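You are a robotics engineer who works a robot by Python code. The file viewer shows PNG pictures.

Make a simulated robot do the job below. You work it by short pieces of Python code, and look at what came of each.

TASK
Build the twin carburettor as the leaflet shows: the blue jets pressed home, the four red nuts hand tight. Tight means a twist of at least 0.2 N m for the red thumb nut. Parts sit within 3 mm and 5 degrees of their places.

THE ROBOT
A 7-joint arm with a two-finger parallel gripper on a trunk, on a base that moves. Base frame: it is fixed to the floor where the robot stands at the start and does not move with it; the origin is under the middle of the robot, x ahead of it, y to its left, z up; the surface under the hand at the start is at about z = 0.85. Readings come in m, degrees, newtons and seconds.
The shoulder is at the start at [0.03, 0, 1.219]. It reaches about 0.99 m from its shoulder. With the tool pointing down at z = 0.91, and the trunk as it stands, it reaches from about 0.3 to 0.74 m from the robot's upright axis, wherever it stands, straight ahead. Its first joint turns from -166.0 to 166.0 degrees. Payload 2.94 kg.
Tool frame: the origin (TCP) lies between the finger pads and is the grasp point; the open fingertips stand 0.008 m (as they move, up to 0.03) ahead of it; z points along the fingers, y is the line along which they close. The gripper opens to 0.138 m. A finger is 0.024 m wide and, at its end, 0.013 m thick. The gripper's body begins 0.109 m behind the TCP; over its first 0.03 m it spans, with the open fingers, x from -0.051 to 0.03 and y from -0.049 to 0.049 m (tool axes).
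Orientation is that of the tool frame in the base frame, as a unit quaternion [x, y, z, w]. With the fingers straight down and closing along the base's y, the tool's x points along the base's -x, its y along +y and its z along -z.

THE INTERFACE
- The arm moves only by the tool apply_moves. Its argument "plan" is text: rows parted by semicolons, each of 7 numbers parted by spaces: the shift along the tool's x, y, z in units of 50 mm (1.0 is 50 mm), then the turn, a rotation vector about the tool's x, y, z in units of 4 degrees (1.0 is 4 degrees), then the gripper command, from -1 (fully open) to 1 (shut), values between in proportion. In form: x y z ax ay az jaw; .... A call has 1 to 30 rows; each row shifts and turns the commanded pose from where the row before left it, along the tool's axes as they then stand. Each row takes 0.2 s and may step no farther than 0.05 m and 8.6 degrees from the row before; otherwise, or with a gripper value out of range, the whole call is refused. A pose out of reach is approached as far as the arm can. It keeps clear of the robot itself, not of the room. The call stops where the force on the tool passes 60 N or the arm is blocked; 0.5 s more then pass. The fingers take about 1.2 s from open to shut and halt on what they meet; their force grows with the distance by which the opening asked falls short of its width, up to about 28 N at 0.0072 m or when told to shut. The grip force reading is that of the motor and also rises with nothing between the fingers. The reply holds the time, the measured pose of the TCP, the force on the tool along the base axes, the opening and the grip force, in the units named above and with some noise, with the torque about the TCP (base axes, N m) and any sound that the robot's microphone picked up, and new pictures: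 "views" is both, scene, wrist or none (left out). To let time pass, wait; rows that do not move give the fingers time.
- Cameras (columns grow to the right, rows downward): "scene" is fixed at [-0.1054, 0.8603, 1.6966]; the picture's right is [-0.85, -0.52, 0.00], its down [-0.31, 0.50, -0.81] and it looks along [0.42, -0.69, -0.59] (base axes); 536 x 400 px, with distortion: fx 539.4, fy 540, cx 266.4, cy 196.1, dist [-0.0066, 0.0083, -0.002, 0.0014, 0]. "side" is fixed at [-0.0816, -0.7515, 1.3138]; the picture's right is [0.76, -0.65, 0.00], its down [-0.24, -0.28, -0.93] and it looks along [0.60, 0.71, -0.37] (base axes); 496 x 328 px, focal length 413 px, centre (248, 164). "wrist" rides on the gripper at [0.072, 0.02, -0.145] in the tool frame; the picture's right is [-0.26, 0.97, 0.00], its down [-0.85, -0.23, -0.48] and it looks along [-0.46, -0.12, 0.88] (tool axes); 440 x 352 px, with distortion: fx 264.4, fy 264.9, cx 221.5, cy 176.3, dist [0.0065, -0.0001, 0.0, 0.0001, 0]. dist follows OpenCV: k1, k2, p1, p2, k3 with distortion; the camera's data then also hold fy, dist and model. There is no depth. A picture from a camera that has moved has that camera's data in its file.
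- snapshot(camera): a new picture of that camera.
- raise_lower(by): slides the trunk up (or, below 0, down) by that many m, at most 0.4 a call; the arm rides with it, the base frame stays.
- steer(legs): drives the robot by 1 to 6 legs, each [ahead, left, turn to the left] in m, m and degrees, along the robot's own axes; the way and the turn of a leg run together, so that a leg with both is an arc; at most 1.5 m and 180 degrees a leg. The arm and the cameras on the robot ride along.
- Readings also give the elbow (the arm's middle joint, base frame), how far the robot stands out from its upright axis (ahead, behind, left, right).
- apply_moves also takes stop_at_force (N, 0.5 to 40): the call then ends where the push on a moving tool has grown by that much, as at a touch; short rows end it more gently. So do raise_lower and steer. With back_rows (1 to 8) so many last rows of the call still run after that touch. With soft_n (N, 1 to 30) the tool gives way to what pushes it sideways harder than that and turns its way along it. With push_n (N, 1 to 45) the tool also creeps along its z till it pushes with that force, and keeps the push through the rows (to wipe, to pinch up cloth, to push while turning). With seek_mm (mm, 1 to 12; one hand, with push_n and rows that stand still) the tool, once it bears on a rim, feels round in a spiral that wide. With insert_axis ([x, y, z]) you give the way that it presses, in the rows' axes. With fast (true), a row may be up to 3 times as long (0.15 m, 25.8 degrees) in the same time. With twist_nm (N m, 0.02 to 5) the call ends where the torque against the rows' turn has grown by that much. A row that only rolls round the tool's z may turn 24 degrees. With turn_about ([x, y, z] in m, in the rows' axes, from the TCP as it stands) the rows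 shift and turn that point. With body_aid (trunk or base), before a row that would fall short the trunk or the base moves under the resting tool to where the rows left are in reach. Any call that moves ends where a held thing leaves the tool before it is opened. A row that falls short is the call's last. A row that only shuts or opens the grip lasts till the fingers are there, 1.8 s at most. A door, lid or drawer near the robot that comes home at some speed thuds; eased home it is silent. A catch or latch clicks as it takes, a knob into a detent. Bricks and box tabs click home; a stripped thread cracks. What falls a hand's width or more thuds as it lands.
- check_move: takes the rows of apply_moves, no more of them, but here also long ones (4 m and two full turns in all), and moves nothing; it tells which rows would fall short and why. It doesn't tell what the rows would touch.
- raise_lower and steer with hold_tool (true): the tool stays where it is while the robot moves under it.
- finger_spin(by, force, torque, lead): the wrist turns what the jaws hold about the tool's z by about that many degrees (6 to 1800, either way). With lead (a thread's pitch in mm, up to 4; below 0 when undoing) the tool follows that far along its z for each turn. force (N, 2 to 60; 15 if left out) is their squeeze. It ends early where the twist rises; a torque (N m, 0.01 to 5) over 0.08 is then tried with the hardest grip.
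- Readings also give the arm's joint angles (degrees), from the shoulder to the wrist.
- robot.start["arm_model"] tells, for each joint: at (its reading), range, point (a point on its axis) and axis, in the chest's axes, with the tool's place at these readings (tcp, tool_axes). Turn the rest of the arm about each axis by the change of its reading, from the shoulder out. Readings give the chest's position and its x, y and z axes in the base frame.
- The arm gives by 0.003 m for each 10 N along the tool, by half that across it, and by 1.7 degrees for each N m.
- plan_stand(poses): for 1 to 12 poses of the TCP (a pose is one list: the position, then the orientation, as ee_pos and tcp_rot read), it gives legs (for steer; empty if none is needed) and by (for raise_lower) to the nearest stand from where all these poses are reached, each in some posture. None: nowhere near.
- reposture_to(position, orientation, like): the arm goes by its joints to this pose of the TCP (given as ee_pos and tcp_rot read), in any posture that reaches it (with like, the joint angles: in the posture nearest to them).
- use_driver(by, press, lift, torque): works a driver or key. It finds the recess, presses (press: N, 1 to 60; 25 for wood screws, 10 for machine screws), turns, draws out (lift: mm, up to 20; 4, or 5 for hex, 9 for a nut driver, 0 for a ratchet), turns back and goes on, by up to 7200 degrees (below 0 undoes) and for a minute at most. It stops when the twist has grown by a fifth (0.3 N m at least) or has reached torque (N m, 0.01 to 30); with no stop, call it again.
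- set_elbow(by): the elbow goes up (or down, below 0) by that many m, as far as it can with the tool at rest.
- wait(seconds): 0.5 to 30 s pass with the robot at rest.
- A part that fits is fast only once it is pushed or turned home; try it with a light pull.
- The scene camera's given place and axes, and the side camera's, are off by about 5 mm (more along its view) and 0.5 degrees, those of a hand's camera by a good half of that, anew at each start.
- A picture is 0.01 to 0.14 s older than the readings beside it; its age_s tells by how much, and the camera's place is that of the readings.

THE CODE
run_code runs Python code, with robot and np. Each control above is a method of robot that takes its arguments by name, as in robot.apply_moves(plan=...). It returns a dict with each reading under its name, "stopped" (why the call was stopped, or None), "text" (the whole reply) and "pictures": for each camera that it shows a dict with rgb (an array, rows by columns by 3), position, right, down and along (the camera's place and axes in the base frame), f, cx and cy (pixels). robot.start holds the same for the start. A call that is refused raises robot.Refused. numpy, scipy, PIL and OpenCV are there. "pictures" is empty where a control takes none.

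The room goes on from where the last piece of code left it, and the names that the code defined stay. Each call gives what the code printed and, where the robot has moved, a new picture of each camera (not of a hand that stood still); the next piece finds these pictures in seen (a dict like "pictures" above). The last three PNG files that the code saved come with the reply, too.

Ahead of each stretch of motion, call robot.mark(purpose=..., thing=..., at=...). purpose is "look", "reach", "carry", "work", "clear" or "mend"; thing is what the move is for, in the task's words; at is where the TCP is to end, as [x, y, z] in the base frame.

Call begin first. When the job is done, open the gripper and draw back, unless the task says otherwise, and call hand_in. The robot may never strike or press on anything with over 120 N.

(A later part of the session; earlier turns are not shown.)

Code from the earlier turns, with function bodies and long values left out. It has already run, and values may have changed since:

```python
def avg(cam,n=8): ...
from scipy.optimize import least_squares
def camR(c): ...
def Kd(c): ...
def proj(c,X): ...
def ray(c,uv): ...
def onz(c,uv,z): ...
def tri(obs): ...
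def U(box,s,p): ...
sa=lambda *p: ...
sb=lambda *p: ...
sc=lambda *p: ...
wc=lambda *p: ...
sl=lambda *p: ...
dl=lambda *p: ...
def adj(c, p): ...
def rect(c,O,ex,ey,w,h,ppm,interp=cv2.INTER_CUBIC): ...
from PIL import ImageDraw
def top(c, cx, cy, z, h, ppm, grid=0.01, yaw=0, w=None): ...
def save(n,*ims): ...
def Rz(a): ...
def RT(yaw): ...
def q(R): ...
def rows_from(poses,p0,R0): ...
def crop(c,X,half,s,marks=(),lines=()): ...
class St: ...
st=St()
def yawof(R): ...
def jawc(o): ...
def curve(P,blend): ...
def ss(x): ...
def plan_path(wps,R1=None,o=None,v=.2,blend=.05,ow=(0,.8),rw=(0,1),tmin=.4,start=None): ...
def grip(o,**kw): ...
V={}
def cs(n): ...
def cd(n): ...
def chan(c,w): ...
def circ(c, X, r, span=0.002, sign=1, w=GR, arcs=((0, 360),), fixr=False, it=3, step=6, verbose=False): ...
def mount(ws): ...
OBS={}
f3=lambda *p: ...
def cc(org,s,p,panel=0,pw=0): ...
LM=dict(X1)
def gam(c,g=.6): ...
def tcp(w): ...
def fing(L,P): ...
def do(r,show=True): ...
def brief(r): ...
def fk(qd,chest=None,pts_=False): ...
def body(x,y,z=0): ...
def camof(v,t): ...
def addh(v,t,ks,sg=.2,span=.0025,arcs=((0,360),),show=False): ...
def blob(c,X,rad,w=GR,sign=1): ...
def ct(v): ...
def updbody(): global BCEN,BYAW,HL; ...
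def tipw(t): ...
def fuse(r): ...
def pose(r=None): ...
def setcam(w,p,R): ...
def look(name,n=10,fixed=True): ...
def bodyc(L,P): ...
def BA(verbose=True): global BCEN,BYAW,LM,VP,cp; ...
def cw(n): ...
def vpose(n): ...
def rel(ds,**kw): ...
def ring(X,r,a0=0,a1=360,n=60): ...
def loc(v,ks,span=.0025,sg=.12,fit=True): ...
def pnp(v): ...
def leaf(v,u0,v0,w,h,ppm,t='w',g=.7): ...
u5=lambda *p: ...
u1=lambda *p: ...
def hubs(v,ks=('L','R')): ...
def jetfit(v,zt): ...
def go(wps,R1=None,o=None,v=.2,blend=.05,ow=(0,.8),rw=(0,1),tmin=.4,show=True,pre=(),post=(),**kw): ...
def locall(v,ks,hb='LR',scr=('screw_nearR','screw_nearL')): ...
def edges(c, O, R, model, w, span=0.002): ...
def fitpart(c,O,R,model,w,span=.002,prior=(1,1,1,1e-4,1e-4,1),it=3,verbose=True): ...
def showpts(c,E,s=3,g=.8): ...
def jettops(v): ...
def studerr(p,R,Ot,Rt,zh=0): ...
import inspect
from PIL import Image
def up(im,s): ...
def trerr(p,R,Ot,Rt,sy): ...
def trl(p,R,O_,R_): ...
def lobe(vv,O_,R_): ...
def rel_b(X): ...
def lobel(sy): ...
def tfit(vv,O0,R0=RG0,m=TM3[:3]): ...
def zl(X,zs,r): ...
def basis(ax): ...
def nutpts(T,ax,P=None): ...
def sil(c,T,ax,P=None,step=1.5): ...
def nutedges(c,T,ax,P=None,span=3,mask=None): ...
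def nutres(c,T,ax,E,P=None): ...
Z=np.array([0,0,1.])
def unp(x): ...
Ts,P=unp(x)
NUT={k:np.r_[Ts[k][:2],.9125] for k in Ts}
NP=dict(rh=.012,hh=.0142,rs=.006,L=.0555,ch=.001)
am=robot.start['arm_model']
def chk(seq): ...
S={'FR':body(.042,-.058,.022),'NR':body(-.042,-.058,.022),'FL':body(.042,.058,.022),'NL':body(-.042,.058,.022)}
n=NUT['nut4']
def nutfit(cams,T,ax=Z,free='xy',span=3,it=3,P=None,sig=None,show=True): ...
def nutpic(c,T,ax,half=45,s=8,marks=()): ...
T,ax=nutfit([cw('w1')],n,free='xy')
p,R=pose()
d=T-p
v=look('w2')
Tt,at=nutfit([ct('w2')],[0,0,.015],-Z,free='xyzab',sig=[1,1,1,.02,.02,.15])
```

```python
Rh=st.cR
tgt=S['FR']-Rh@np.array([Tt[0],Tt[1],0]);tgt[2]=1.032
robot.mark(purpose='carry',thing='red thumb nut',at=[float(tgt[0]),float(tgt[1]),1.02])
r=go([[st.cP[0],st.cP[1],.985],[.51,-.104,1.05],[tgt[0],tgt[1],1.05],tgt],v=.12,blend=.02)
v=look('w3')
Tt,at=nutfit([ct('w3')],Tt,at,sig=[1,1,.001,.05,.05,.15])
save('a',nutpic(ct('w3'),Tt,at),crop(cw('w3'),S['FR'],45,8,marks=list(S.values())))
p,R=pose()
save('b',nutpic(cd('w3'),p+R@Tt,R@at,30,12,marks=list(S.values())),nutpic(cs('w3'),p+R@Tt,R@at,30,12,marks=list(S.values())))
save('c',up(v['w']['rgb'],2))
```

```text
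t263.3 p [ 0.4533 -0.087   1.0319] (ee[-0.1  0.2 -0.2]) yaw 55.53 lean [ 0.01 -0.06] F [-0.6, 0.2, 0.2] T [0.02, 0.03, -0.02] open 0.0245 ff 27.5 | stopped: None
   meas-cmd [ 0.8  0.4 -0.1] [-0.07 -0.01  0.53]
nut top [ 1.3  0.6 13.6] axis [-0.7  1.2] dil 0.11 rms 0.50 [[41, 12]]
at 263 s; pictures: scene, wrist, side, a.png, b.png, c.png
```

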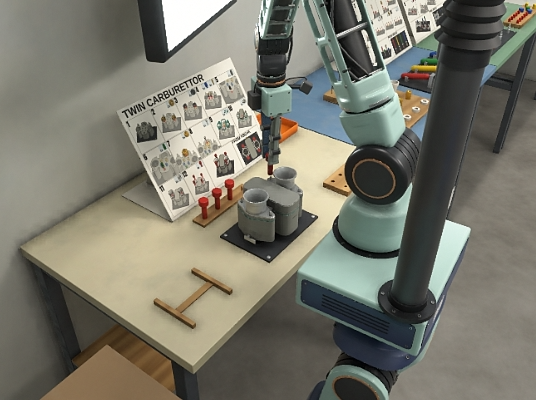

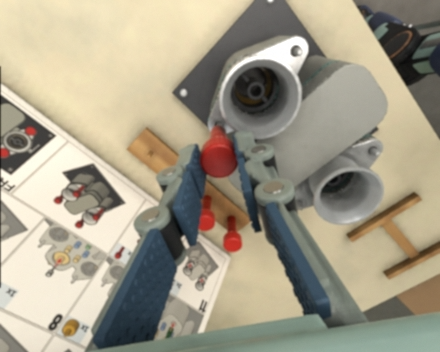

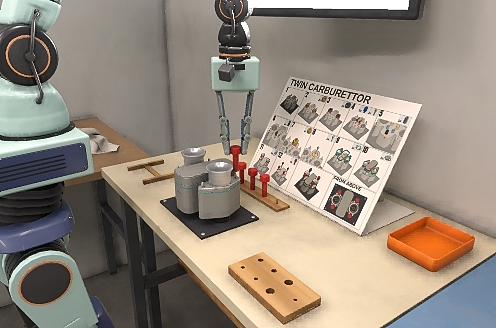

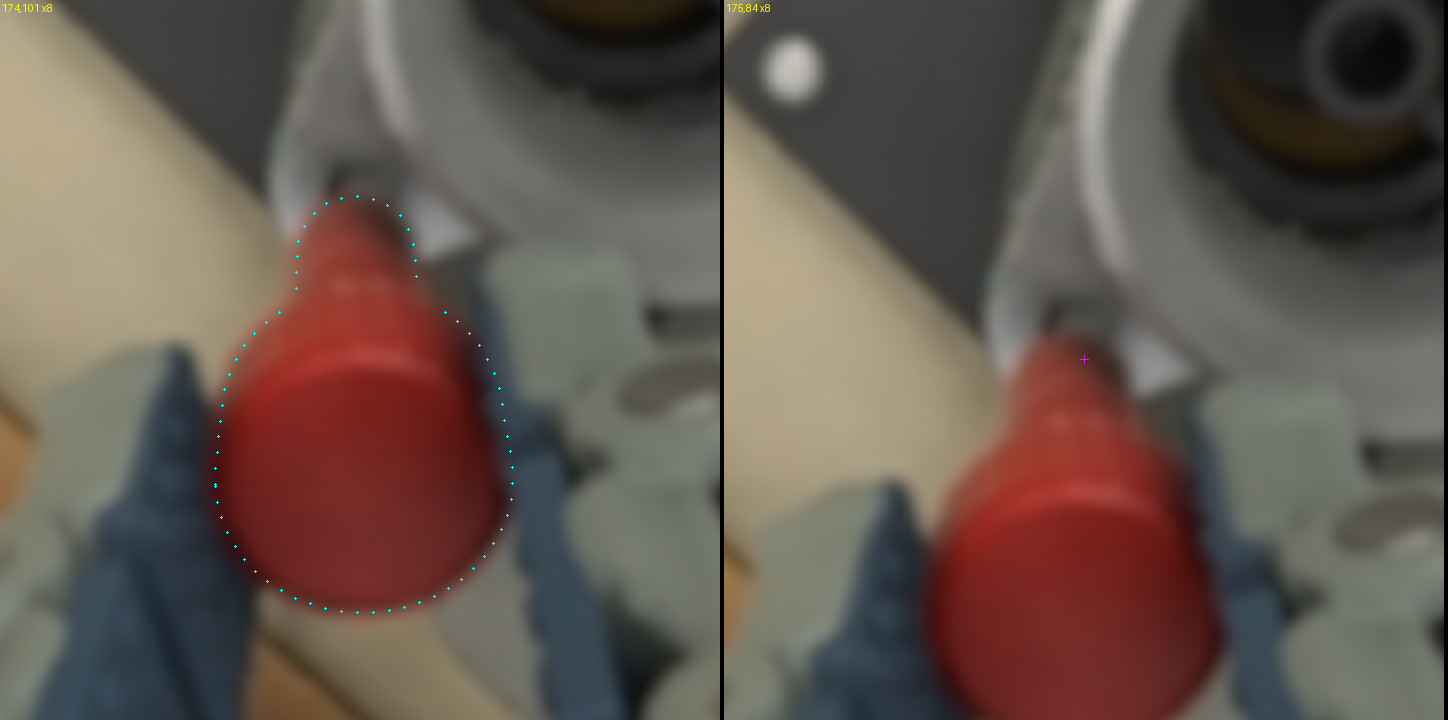

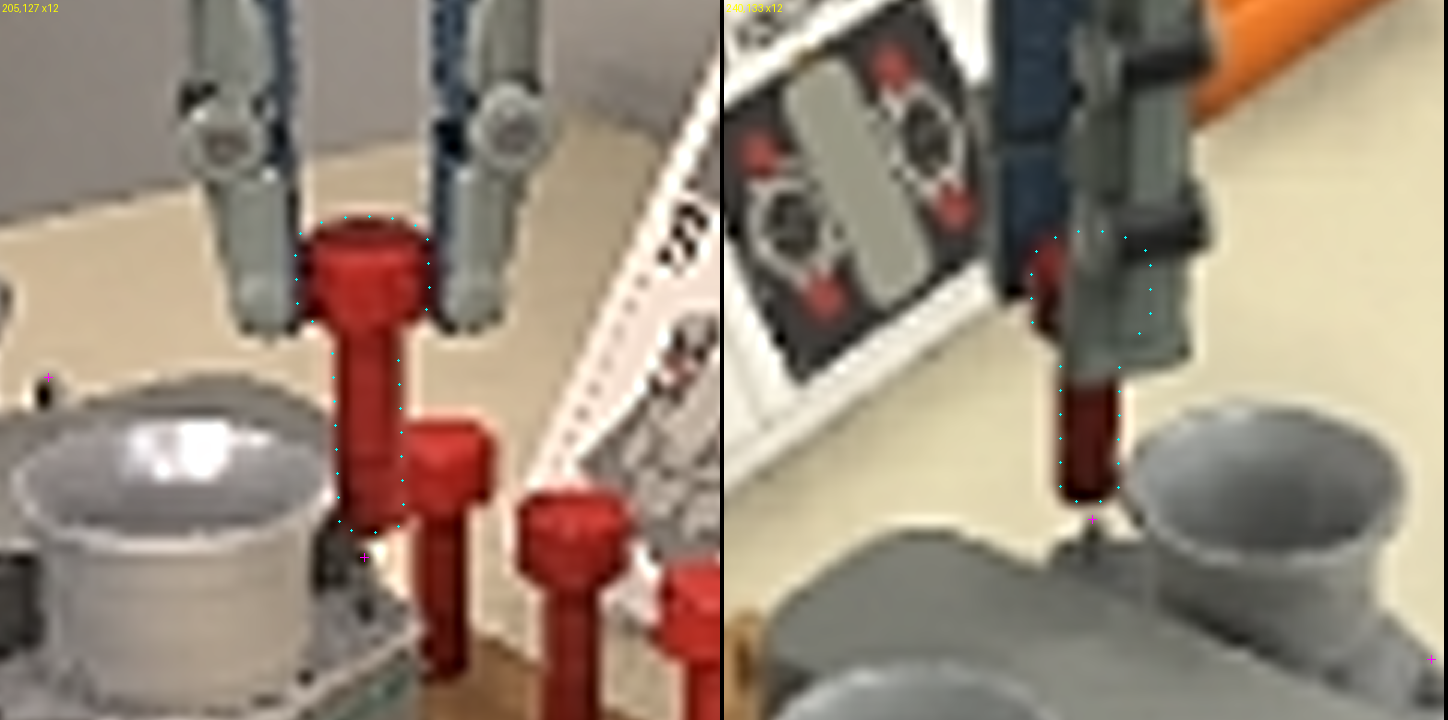

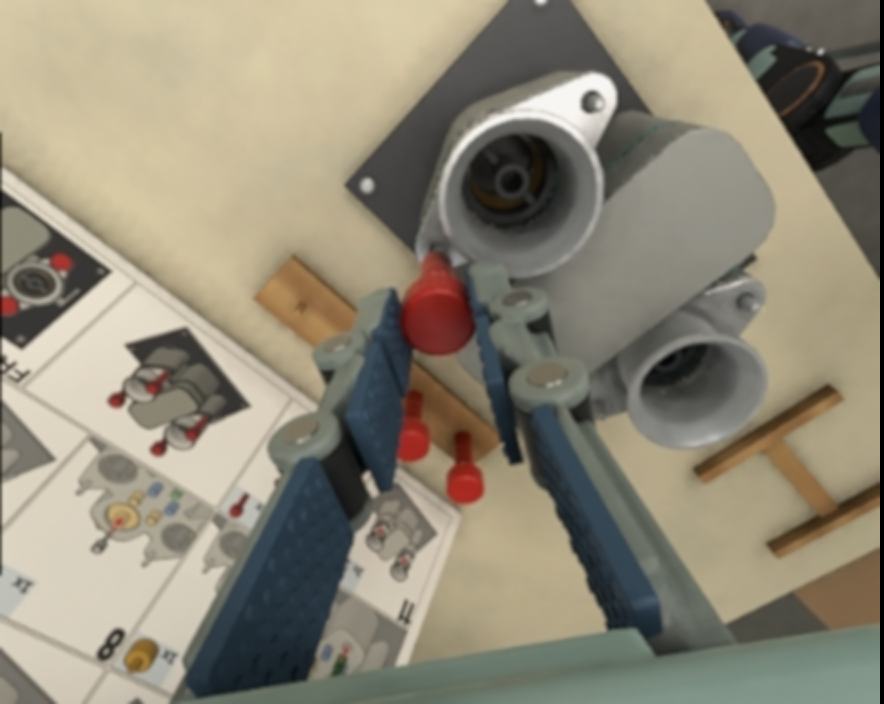

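```python
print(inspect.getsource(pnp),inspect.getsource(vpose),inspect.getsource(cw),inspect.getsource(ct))
for k in S: LM['stud'+k]=S[k]
def locn(vv,hb='R',studs=('NR',),scr=('screw_nearR','screw_nearL','screw_farR')):
    c=cw(vv)
    for k in studs:
        u0=proj(c,S[k])
        if not(6<u0[0]<434 and 6<u0[1]<346): continue
        u=blob(c,S[k],2.6);print('stud',k,np.round(u-u0,1),end=' | ')
        if np.linalg.norm(u-u0)<2.5: OBS[('stud'+k,vv,'w')]=(u,.5)
    return locall(vv,[],hb=hb,scr=scr)
p,R=locn('w3')
def nuterr(p,R,Tt,at,k):
    B=p+R@(Tt-at*NP['L']);e=B-S[k];print('bottom-stud',np.round(e*1000,1),'top',np.round((p+R@Tt-S[k])*1000,1),'tcp',np.round((p-S[k])*1000,1));return e
nuterr(p,R,Tt,at,'FR')
T3,a3=nutfit([cw('w3'),cd('w3'),cs('w3')],p+R@Tt,R@at,sig=[1,1,.001,.05,.05,.15]);print((T3-a3*NP['L']-S['FR'])*1000)
T3,a3=nutfit([cd('w3'),cs('w3')],p+R@Tt,R@at,sig=[1,1,.001,.02,.02,.15]);print((T3-a3*NP['L']-S['FR'])*1000)
```

```text
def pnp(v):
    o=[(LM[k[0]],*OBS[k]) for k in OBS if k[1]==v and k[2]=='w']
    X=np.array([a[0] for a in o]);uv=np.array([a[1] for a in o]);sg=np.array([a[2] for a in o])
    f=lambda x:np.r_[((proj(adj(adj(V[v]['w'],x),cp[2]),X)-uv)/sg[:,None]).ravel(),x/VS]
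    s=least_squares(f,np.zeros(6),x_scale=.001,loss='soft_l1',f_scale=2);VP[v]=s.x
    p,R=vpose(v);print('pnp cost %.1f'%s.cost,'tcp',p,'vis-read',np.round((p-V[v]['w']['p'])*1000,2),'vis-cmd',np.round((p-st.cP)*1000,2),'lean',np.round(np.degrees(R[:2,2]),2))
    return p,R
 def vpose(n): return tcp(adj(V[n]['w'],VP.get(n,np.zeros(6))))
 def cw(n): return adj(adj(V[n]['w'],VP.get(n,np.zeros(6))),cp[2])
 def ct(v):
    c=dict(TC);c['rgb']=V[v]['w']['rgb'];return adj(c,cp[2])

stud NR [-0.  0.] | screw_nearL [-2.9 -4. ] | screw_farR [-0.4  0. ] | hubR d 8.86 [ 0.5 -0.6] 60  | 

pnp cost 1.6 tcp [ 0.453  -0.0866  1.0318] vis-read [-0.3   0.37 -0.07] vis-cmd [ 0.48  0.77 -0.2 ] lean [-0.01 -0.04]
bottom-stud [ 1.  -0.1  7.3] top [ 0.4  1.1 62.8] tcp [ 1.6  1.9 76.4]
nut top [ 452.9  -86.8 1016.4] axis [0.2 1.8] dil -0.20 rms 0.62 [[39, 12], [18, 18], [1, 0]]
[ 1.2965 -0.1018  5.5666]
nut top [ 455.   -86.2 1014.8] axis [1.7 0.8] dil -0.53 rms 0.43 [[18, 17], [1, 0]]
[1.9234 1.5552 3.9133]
at 263 s; pictures: none, as the robot has not moved
```

```python
r=rel([[-.0011,-.0002,-.003],[-.0011,-.0002,-.019]],v=.015,tmin=1.4,blend=.002,stop_at_force=4)
v=look('w4')
p,R=locn('w4')
Tt,at=nutfit([ct('w4')],Tt,at,sig=[1,1,.001,.05,.05,.15]);nuterr(p,R,Tt,at,'FR')
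save('b',nutpic(cd('w4'),p+R@Tt,R@at,30,12,marks=list(S.values())),nutpic(cs('w4'),p+R@Tt,R@at,30,12,marks=list(S.values())))
save('a',nutpic(ct('w4'),Tt,at))
```

```text
t265.4 p [ 0.4526 -0.0869  1.0201] (ee[-0.1  0.2  0.2]) yaw 55.62 lean [-0.21  0.05] F [-0.2, 0.0, 0.5] T [0.01, 0.07, 0.02] open 0.0245 ff 27.1 | stopped: stopped in row 8: the force on the tool changed by as much as was asked; the commanded pose now lies on the row's line, as far along as the tool got
   > stopped in row 8: the force on the tool changed by as much as was asked; the commanded pose now lies on the row's line, as far along as the tool got
   meas-cmd [1.2 0.8 0. ] [0.05 0.21 0.62]
stud NR [0.2 1.3] | screw_nearL [-1.3 -6.6] | screw_farR [0.2 1. ] | hubR d 8.88 [0.8 0.7] 60  | 

pnp cost 1.0 tcp [ 0.4521 -0.0874  1.0198] vis-read [-0.58 -0.57 -0.27] vis-cmd [ 0.6   0.19 -0.27] lean [-0.26 -0.01]
nut top [ 1.3  0.6 13.6] axis [0.  1.2] dil 0.00 rms 0.39 [[37, 7]]
bottom-stud [ 0.1 -0.4 -4.7] top [-0.6  0.3 50.8] tcp [ 0.7  1.1 64.4]
at 265 s; pictures: scene, wrist, side, b.png, a.png
```

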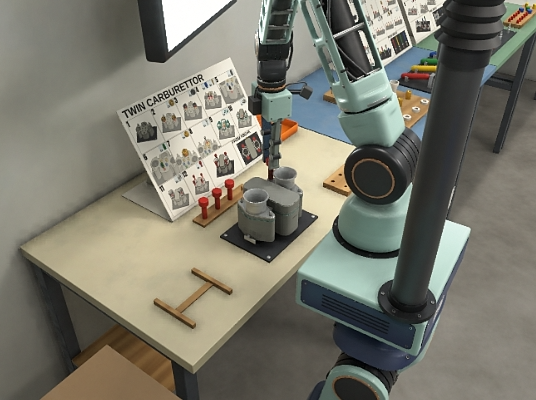

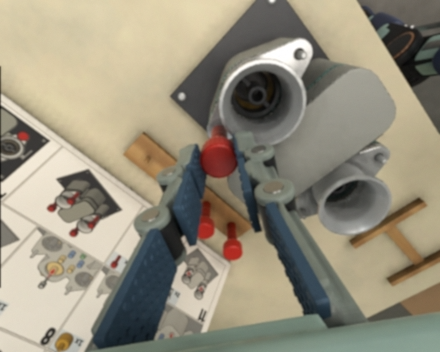

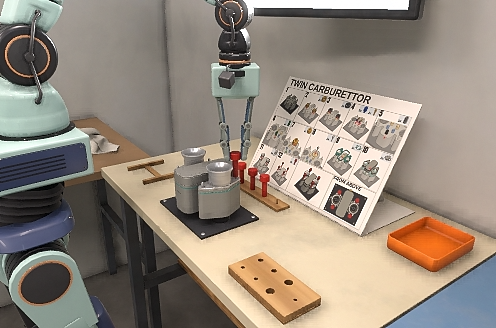

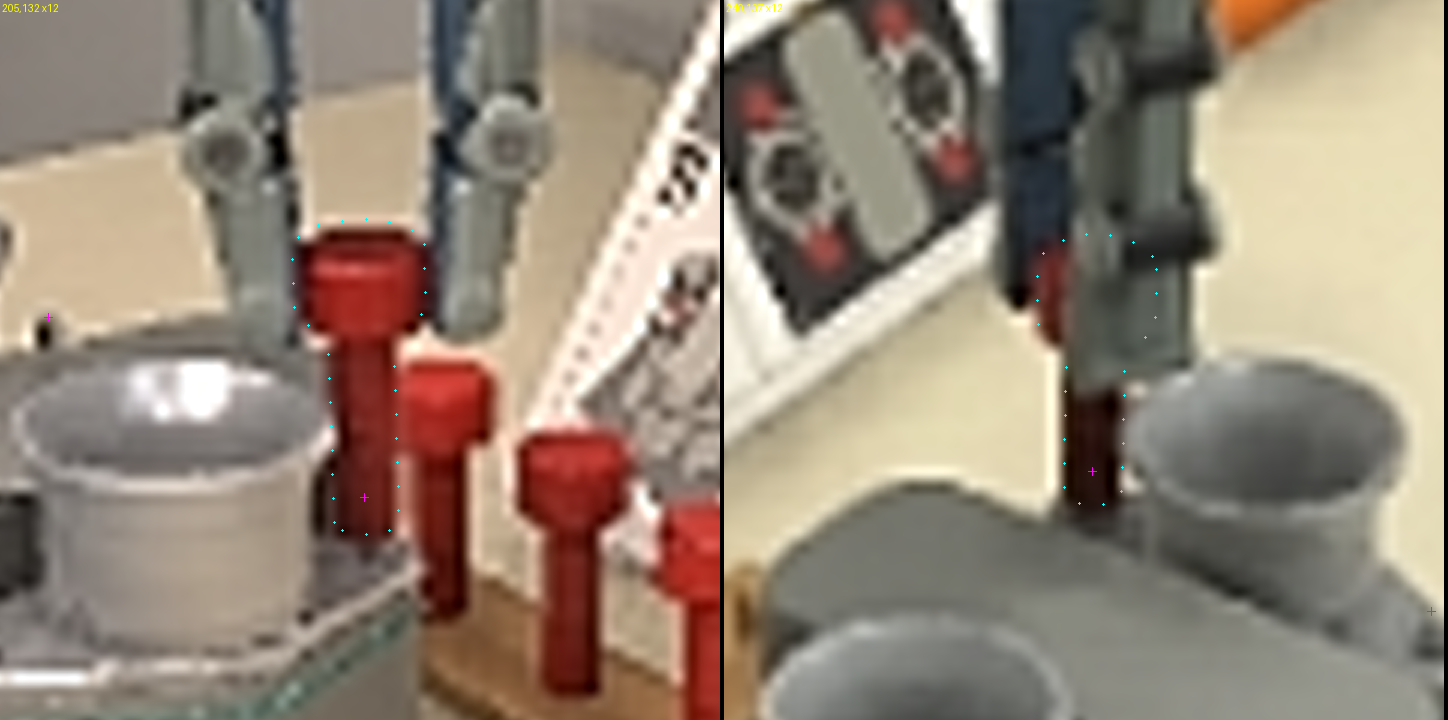

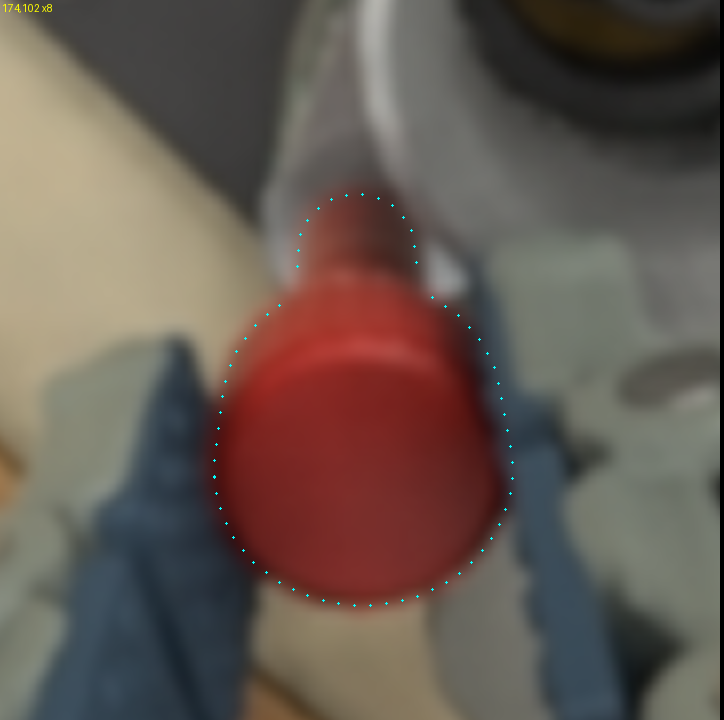

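```python
robot.mark(purpose='work',thing='red thumb nut',at=[float(S['FR'][0]),float(S['FR'][1]),1.014])
j=jawc(.016)
rows=[0,3,5,6,6,6,6,6,6,6,6,4]
plan='; '.join('0 0 0 0 0 %g %.4f'%(a,j) for a in rows)
z0=pose()[0][2]
r=do(robot.apply_moves(plan=plan,push_n=3,twist_nm=.15,turn_about=[.0013,.0002,0]))
print(r['text']);print('sank',(z0-pose()[0][2])*1000)
v=look('w5')
Tt5,at5=nutfit([ct('w5')],Tt,at,sig=[1,1,.001,.05,.05,.15])
p,R=pose();nuterr(p,R,Tt5,at5,'FR')
save('b',nutpic(cd('w5'),p+R@Tt5,R@at5,30,12,marks=list(S.values())),nutpic(cs('w5'),p+R@Tt5,R@at5,30,12,marks=list(S.values())))
save('a',nutpic(ct('w5'),Tt5,at5))
```

```text
t268.6 p [ 0.4507 -0.0878  1.0189] (ee[-1.2 -0.  -0. ]) yaw 175.27 lean [0.32 0.12] F [-0.3, 1.6, 3.1] T [-0.07, 0.03, 0.01] open 0.0245 ff 27.3 | stopped: None
time_s: 268.6
ee_pos: [0.4495, -0.0878, 1.0189]
tcp_rot: [0.999, -0.041, 0.003, -0.001]
force: [-0.3, 1.6, 3.1]
torque: [-0.07, 0.03, 0.01]
opening: 0.0245
finger_force: 27.3
joint angles: [-27.9, 52.0, -78.5, 122.1, 60.8, 62.7, 101.7]
elbow: [0.3778, 0.2222, 1.4381]
joints allow a turn about the tool's z of: [80.0, -360.0]
trunk travel left (down, up): [-0.441, 0.013]
robot x, y, heading: [0.0836, 0.1182, 0.1]
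stands out: [0.465, 0.283, 0.283, 0.283]
chest position: [0.0803, 0.1189, 1.2208]
chest axes: [[1.0, -0.0017, 0.0001], [0.0017, 1.0, -0.0003], [-0.0001, 0.0003, 1.0]]
sank 1.203171257982083
nut top [ 1.4  0.8 13.4] axis [0.5 0.7] dil 0.93 rms 0.37 [[43, 20]]
bottom-stud [ 0.6  0.7 -5.4] top [ 0.7 -0.1 50.1] tcp [-0.7  0.7 63.5]
at 269 s; pictures: scene, wrist, side, b.png, a.png
```

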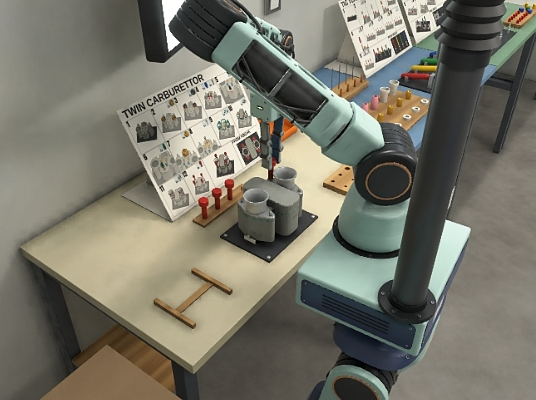

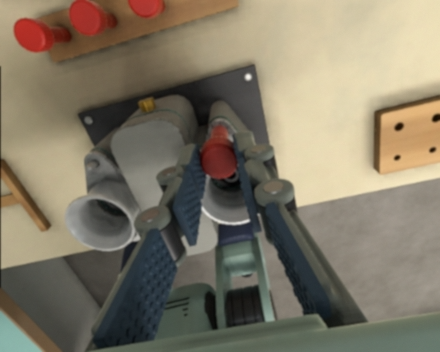

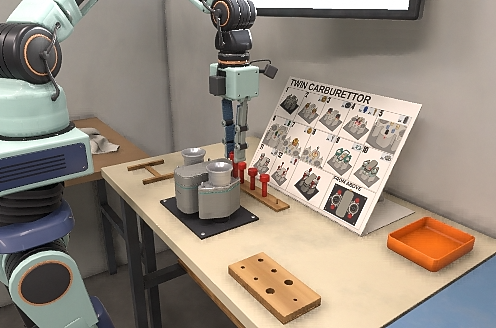

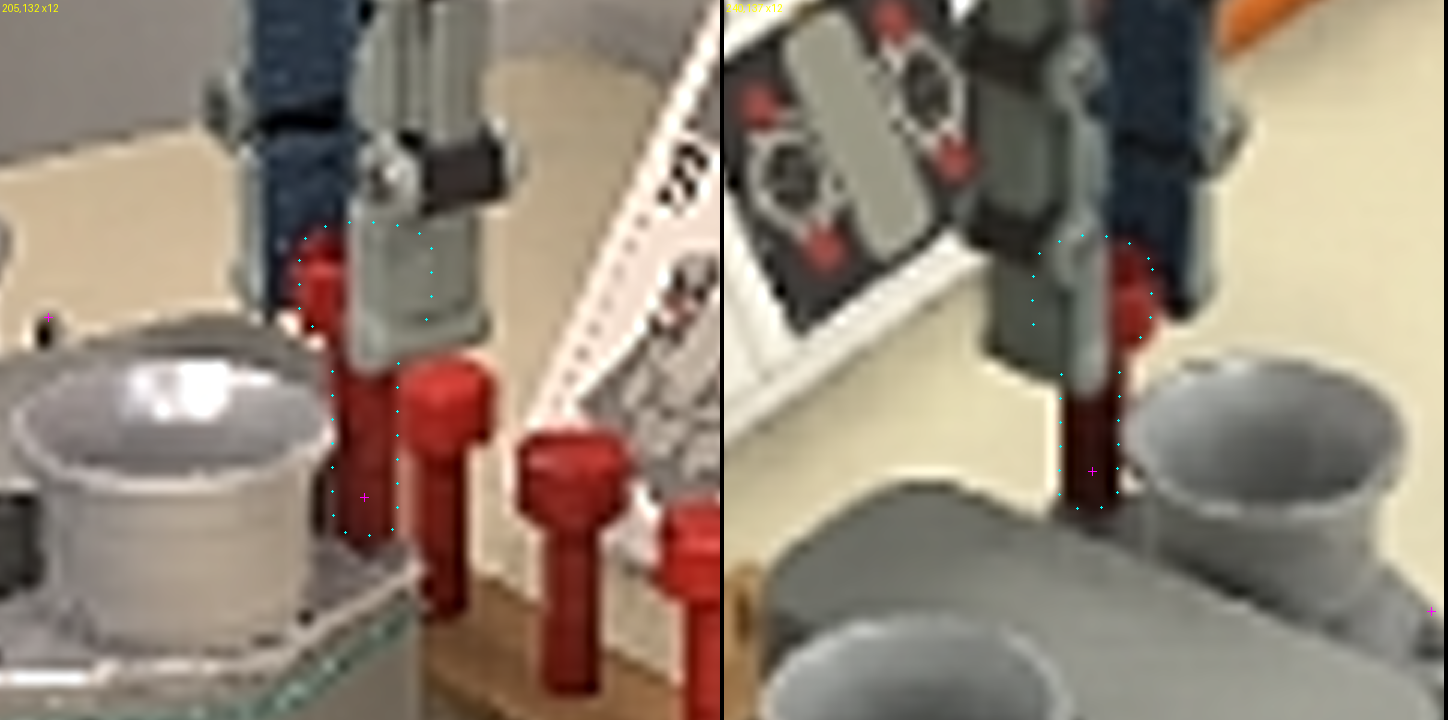

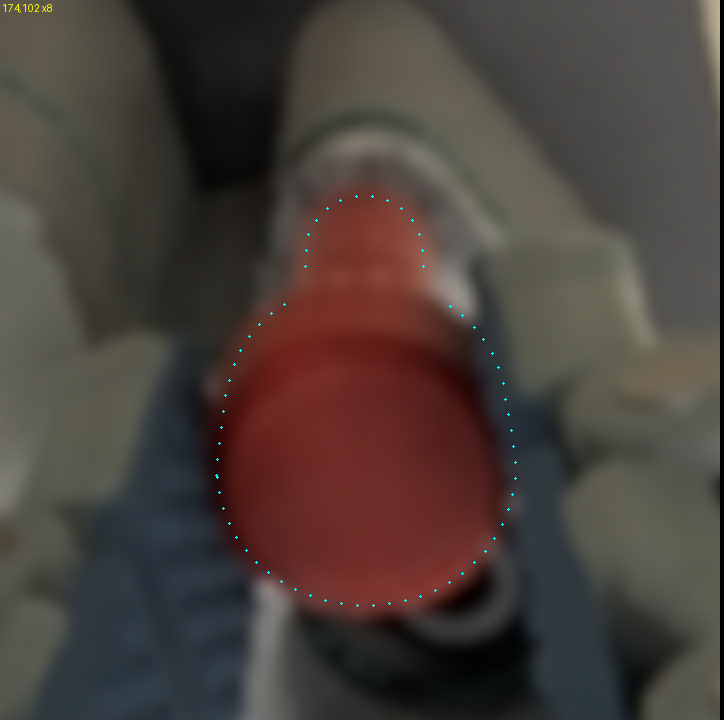

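```python
jo=jawc(.0335)
rows=['0 0 0 0 0 0 %.4f'%jo,'%.4f %.4f 0 0 0 -2 %.4f'%(.0011/.05,.0002/.05,jo)]+['0 0 0 0 0 %g %.4f'%(-a,jo) for a in(4,6,6,6,6,6,6,5,3)]
r=do(robot.apply_moves(plan='; '.join(rows)));st.jaw=.0335;st.cP,st.cR=pose()
v=look('w6')
p,R=locn('w6',studs=('NR','NL'))
T6,a6=nutfit([cw('w6')],S['FR']+[0,0,.05],Z,sig=[1,1,.003,.05,.05,.15])
print('top-stud',(T6-S['FR'])*1000,'bottom',(T6-a6*NP['L']-S['FR'])*1000,'in tool',R.T@(T6-p)*1000)
save('b',nutpic(cd('w6'),T6,a6,30,12,marks=list(S.values())),nutpic(cw('w6'),T6,a6))
print(r['text'])
```

```text
t271.5 p [ 0.4521 -0.0885  1.0183] (ee[0.3 0.2 0.7]) yaw 15.60 lean [-0.12  0.09] F [-0.2, -0.7, -0.2] T [0.02, 0.03, 0.04] open 0.0336 ff 0.0 | stopped: None
stud NR [0.7 0.3] | stud NL [-0.8 -0.4] | screw_nearL [-0.3  0. ] | screw_farR [ 0.5 -0.2] | hubR d 9.02 [0.2 0.4] 60 BAD | 

pnp cost 2.1 tcp [ 0.452  -0.0888  1.0191] vis-read [-0.04 -0.28  0.82] vis-cmd [-0.04 -0.28  0.82] lean [-0.12  0.09]
nut top [ 453.6  -88.1 1000.6] axis [-4.7  4.2] dil -0.13 rms 0.66 [[68, 0]]
top-stud [ 2.2073  0.3683 45.153 ] bottom [  6.7409  -3.7275 -10.0097] in tool [-1.7118  0.1723 18.5385]
time_s: 271.5
ee_pos: [0.4524, -0.0883, 1.019]
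tcp_rot: [-0.136, 0.991, 0.001, -0.001]
force: [-0.2, -0.7, -0.2]
torque: [0.02, 0.03, 0.04]
opening: 0.0336
finger_force: 0.0
joint angles: [-1.3, 25.1, -37.9, 121.6, 23.5, 40.8, -67.8]
elbow: [0.288, 0.0996, 1.5358]
joints allow a turn about the tool's z of: [280.0, -180.0]
trunk travel left (down, up): [-0.441, 0.013]
robot x, y, heading: [0.0836, 0.1182, 0.1]
stands out: [0.426, 0.283, 0.283, 0.283]
chest position: [0.0804, 0.1187, 1.2212]
chest axes: [[1.0, -0.0017, 0.0], [0.0017, 1.0, 0.0], [0.0, 0.0, 1.0]]
at 272 s; pictures: scene, wrist, side, b.png
```

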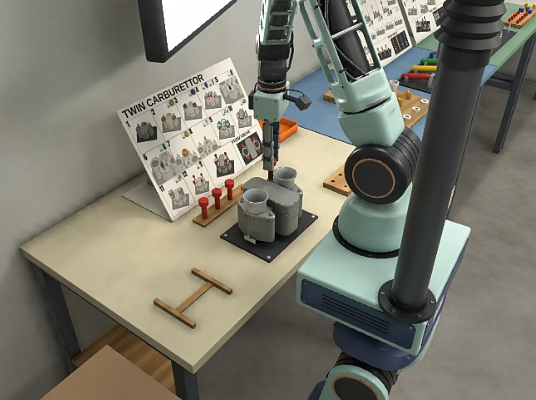

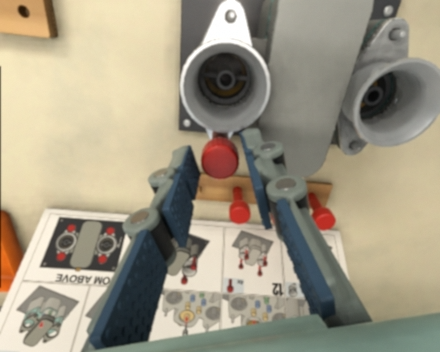

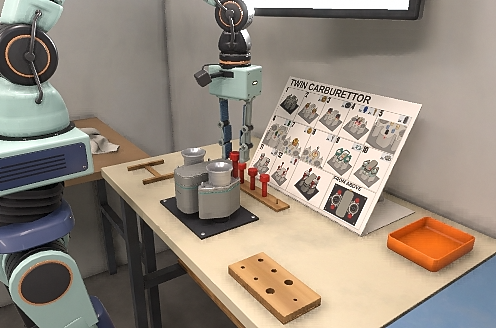

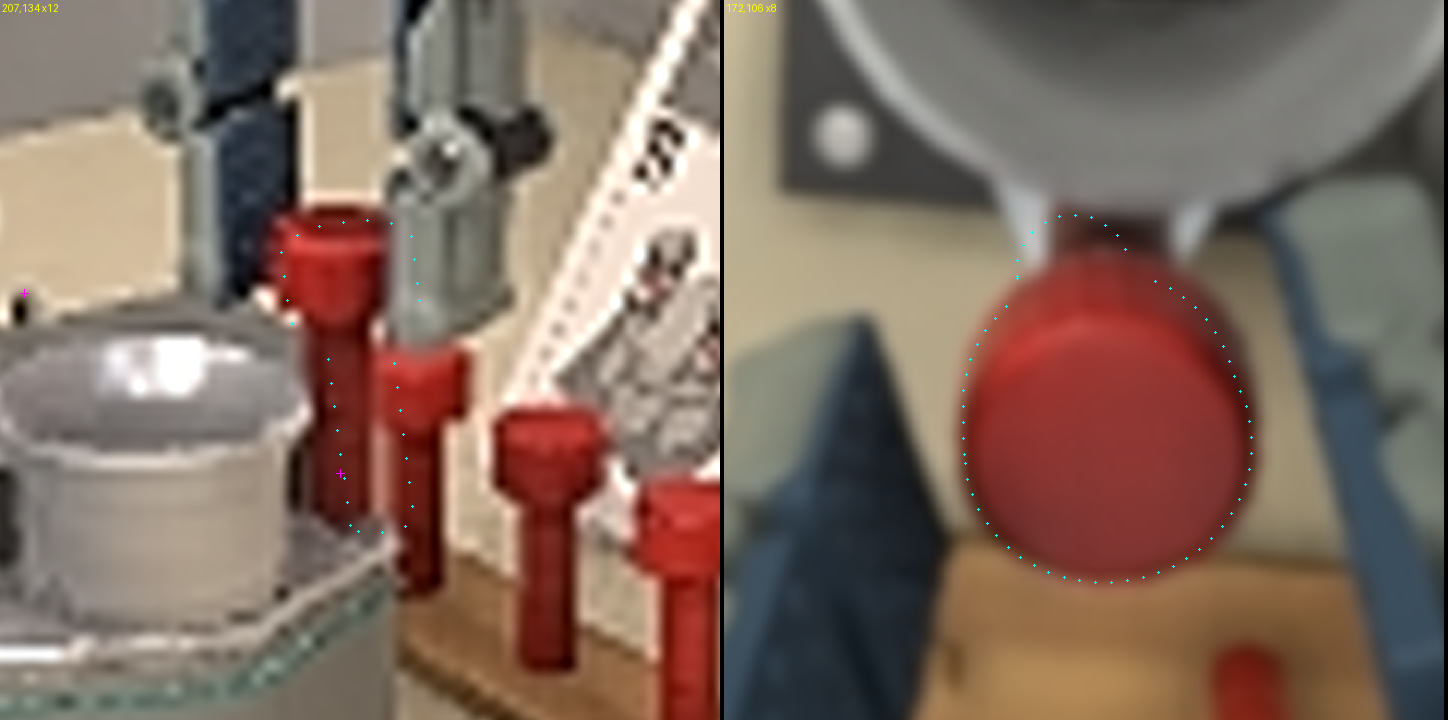

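```python
def nutz(vv,k,z0=.05):
    T,a=nutfit([cw(vv)],S[k]+[0,0,z0],Z,sig=[.0002,.0002,1,1e-5,1e-5,.15],it=4);print('  top over stud tip %.1f'%((T-S[k])[2]*1000));return T
nutz('w6','FR')
r=do(robot.finger_spin(by=720,force=12,torque=.3,lead=1.25));print(r['text'])
st.cP,st.cR=pose();st.jaw=r['opening']
v=look('w7')
p,R=locn('w7',studs=('NR','NL'));T7=nutz('w7','FR',.047)
save('b',nutpic(cd('w7'),T7,Z,30,12,marks=list(S.values())),nutpic(cw('w7'),T7,Z))
```

```text
nut top [ 451.4  -88.4 1005.3] axis [0. 0.] dil -0.39 rms 0.48 [[64, 0]]
  top over stud tip 49.9
t308.4 p [ 0.4514 -0.0882  1.0144] (ee[-0.3  0.3  0.9]) yaw -164.89 lean [0.45 0.54] F [0.0, -0.4, -0.1] T [0.01, -0.01, 0.01] open 0.0375 ff 0.1 | stopped: None
   > mean force: [-0.11, -0.01, -0.21]
   > fingers rolled: 720.0
   > strokes: 5
time_s: 308.4
ee_pos: [0.4511, -0.0879, 1.0153]
tcp_rot: [0.991, 0.131, 0.004, -0.004]
force: [0.0, -0.4, -0.1]
mean force: [-0.11, -0.01, -0.21]
torque: [0.01, -0.01, 0.01]
opening: 0.0375
finger_force: 0.1
joint angles: [-14.7, 32.7, -55.9, 122.0, 39.9, 45.7, 98.2]
elbow: [0.3221, 0.1441, 1.5176]
trunk travel left (down, up): [-0.442, 0.012]
robot x, y, heading: [0.0836, 0.1182, 0.1]
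stands out: [0.469, 0.283, 0.283, 0.283]
chest position: [0.0805, 0.1189, 1.2221]
chest axes: [[1.0, -0.0017, 0.0], [0.0017, 1.0, 0.0], [0.0, 0.0, 1.0]]
fingers rolled: 720.0
strokes: 5
stud NR [-0.6  5.4] | stud NL [-0.   2.3] | screw_nearR [10.1 -2.1] | screw_nearL [2.4 0.6] | screw_farR [-0.7  0.1] | hubR d 5.69 [-1.8  0.3] 58 BAD | 

pnp cost 17.9 tcp [ 0.4518 -0.0883  1.0145] vis-read [ 0.43 -0.08  0.11] vis-cmd [ 0.43 -0.08  0.11] lean [0.46 0.51]
nut top [ 451.5  -88.1 1002.2] axis [-0. -0.] dil 0.40 rms 0.63 [[60, 22]]
  top over stud tip 46.8
at 308 s; pictures: scene, wrist, side, b.png
```

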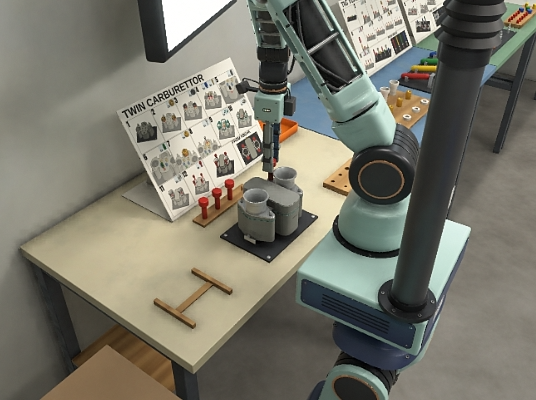

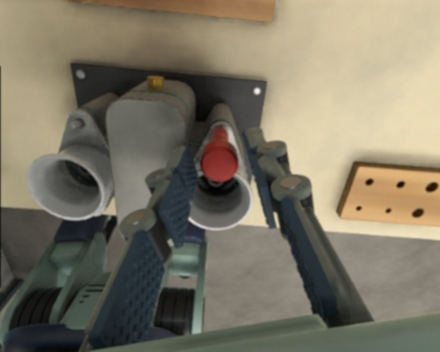

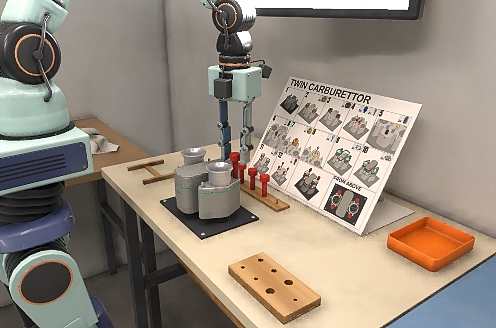

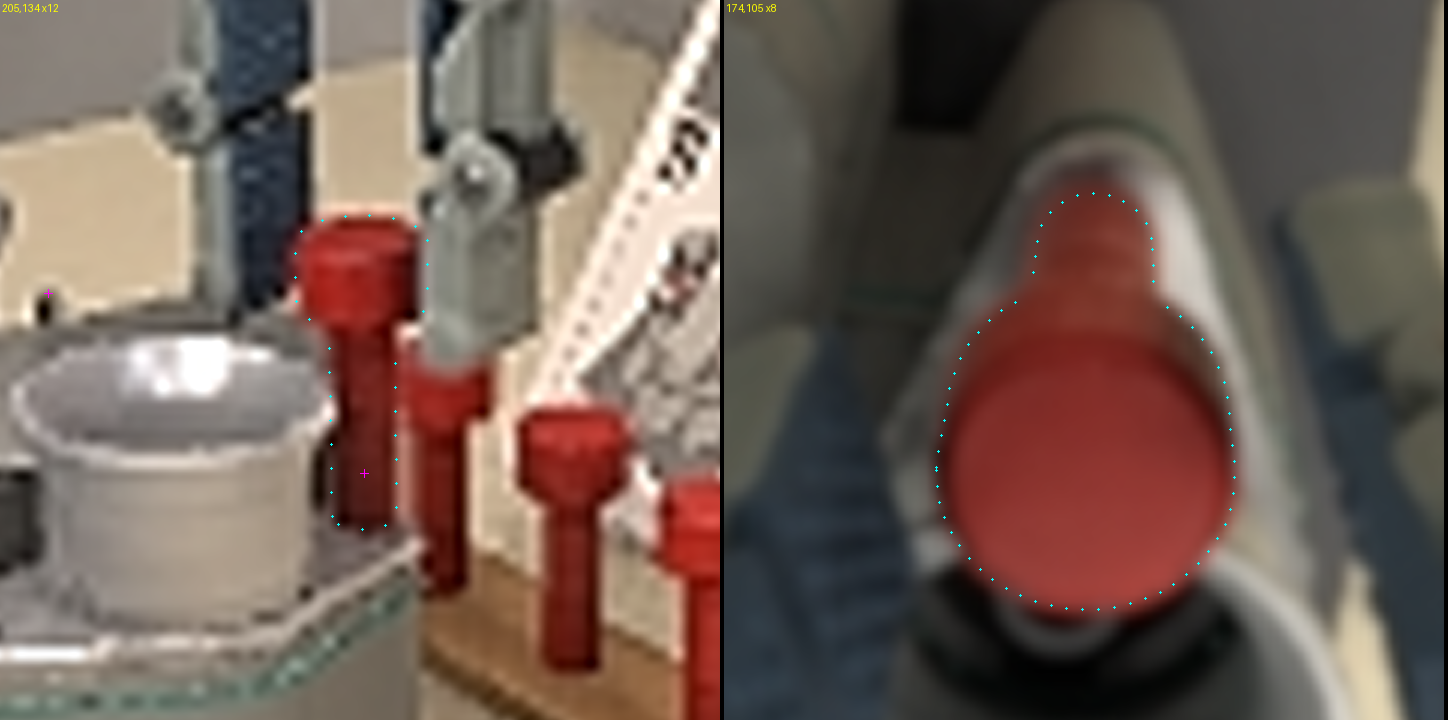

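```python
r=do(robot.finger_spin(by=720,force=12,torque=.3,lead=.2));print(r['text'])
st.cP,st.cR=pose();st.jaw=r['opening']
v=look('w8')
T8=nutz('w8','FR',.045)
save('b',crop(cd('w7'),S['FR']+[0,0,.02],28,12),crop(cd('w8'),S['FR']+[0,0,.02],28,12));save('a',nutpic(cw('w8'),T8,Z))
```

```text
t348.9 p [ 0.4511 -0.0889  1.0124] (ee[0.2 0.8 0.1]) yaw -82.74 lean [-0.17  0.69] F [-0.2, 0.3, -0.1] T [0.0, 0.01, -0.03] open 0.0375 ff 0.0 | stopped: the twist at the wrist rose to the torque asked for
   > mean force: [0.01, -0.01, -0.12]
   > fingers rolled: 509.0
   > strokes: 5
   > stopped: the twist at the wrist rose to the torque asked for
time_s: 348.9
ee_pos: [0.4513, -0.0881, 1.0125]
tcp_rot: [0.661, 0.75, 0.004, -0.005]
force: [-0.2, 0.3, -0.1]
mean force: [0.01, -0.01, -0.12]
torque: [0.0, 0.01, -0.03]
opening: 0.0375
finger_force: 0.0
joint angles: [6.6, 24.1, -29.0, 121.5, 19.3, 39.3, 34.0]
elbow: [0.2806, 0.0792, 1.5371]
trunk travel left (down, up): [-0.442, 0.011]
robot x, y, heading: [0.0836, 0.1182, 0.1]
stands out: [0.425, 0.283, 0.283, 0.283]
chest position: [0.0805, 0.1189, 1.2221]
chest axes: [[1.0, -0.0017, 0.0], [0.0017, 1.0, 0.0], [0.0, 0.0, 1.0]]
fingers rolled: 509.0
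strokes: 5
stopped: the twist at the wrist rose to the torque asked for
nut top [ 450.9  -88.5 1001.7] axis [0. 0.] dil -0.54 rms 0.22 [[42, 0]]
  top over stud tip 46.3
at 349 s; pictures: scene, wrist, side, b.png, a.png
```

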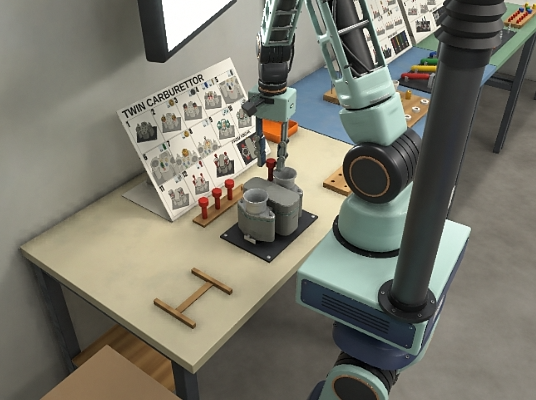

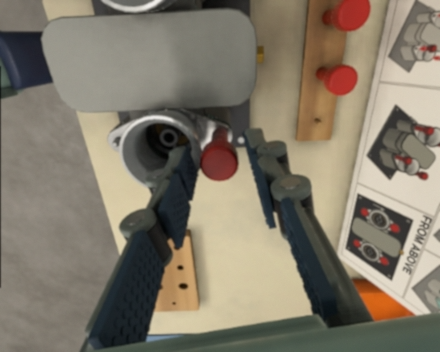

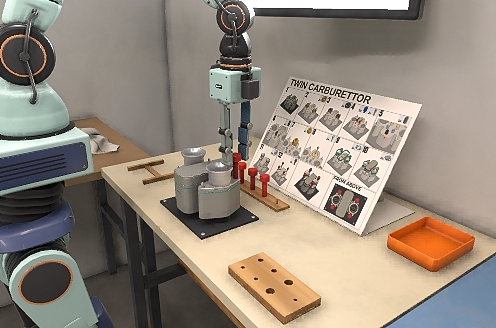

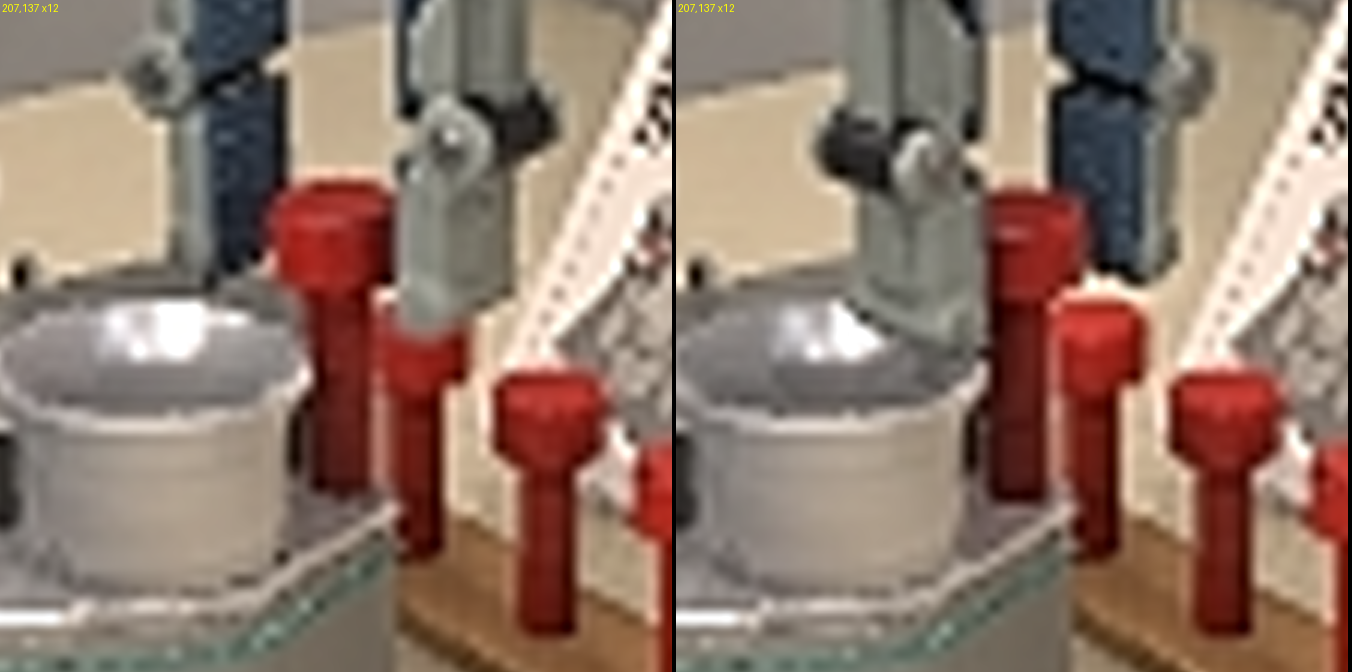

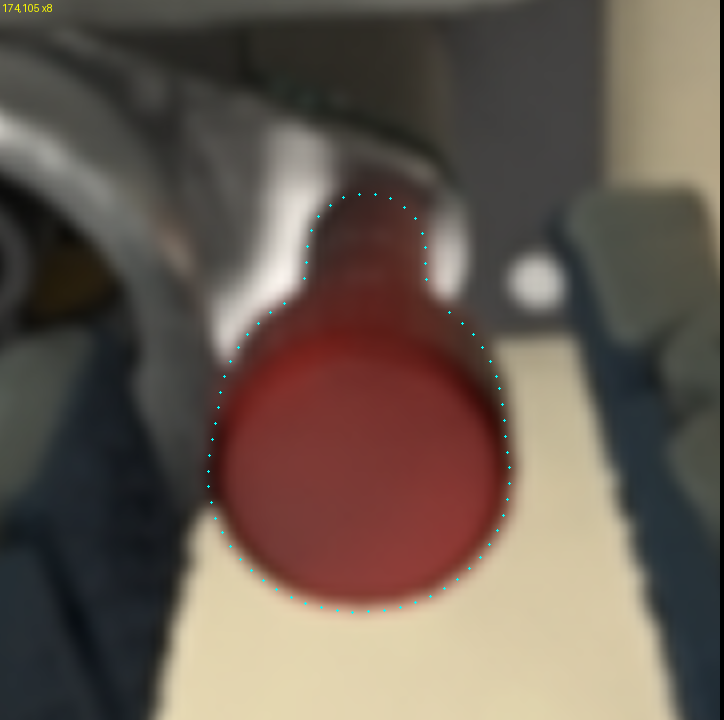

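```python
V['w8']['d']=avg('side',20);V['w8']['s']=avg('scene',20)
def elev(c,X,w=.03,z0=-.02,z1=.062,ppm=9000,lines=()):
    ex=np.cross([0,0,1],X-c['position']);ex/=-np.linalg.norm(ex)
    im=Image.fromarray(rect(c,X+[0,0,z1]-ex*w,ex,np.array([0,0,-1.]),2*w,z1-z0,ppm));d=ImageDraw.Draw(im)
    for z in np.arange(np.ceil(z0/.005)*.005,z1,.005): d.text((1,(z1-z)*ppm-5),'%d'%round(z*1000),fill=(0,255,255));d.line([25,(z1-z)*ppm,40,(z1-z)*ppm],fill=(0,255,255));d.line([w*ppm-3,(z1-z)*ppm,w*ppm+3,(z1-z)*ppm],fill=(0,255,255))
    return np.array(im)
save('a',elev(cd('w1'),S['FR'],w=.02),elev(cd('w4'),S['FR'],w=.02),elev(cd('w7'),S['FR'],w=.02),elev(cd('w8'),S['FR'],w=.02),elev(cd('w8'),NUT['nut3']-[0,0,.044],w=.02))
save('b',elev(cs('w1'),S['FR'],w=.02),elev(cs('w4'),S['FR'],w=.02),elev(cs('w8'),S['FR'],w=.02),elev(cs('w8'),NUT['nut2']-[0,0,.044],w=.02))
```

```text
at 349 s; pictures: a.png, b.png
```

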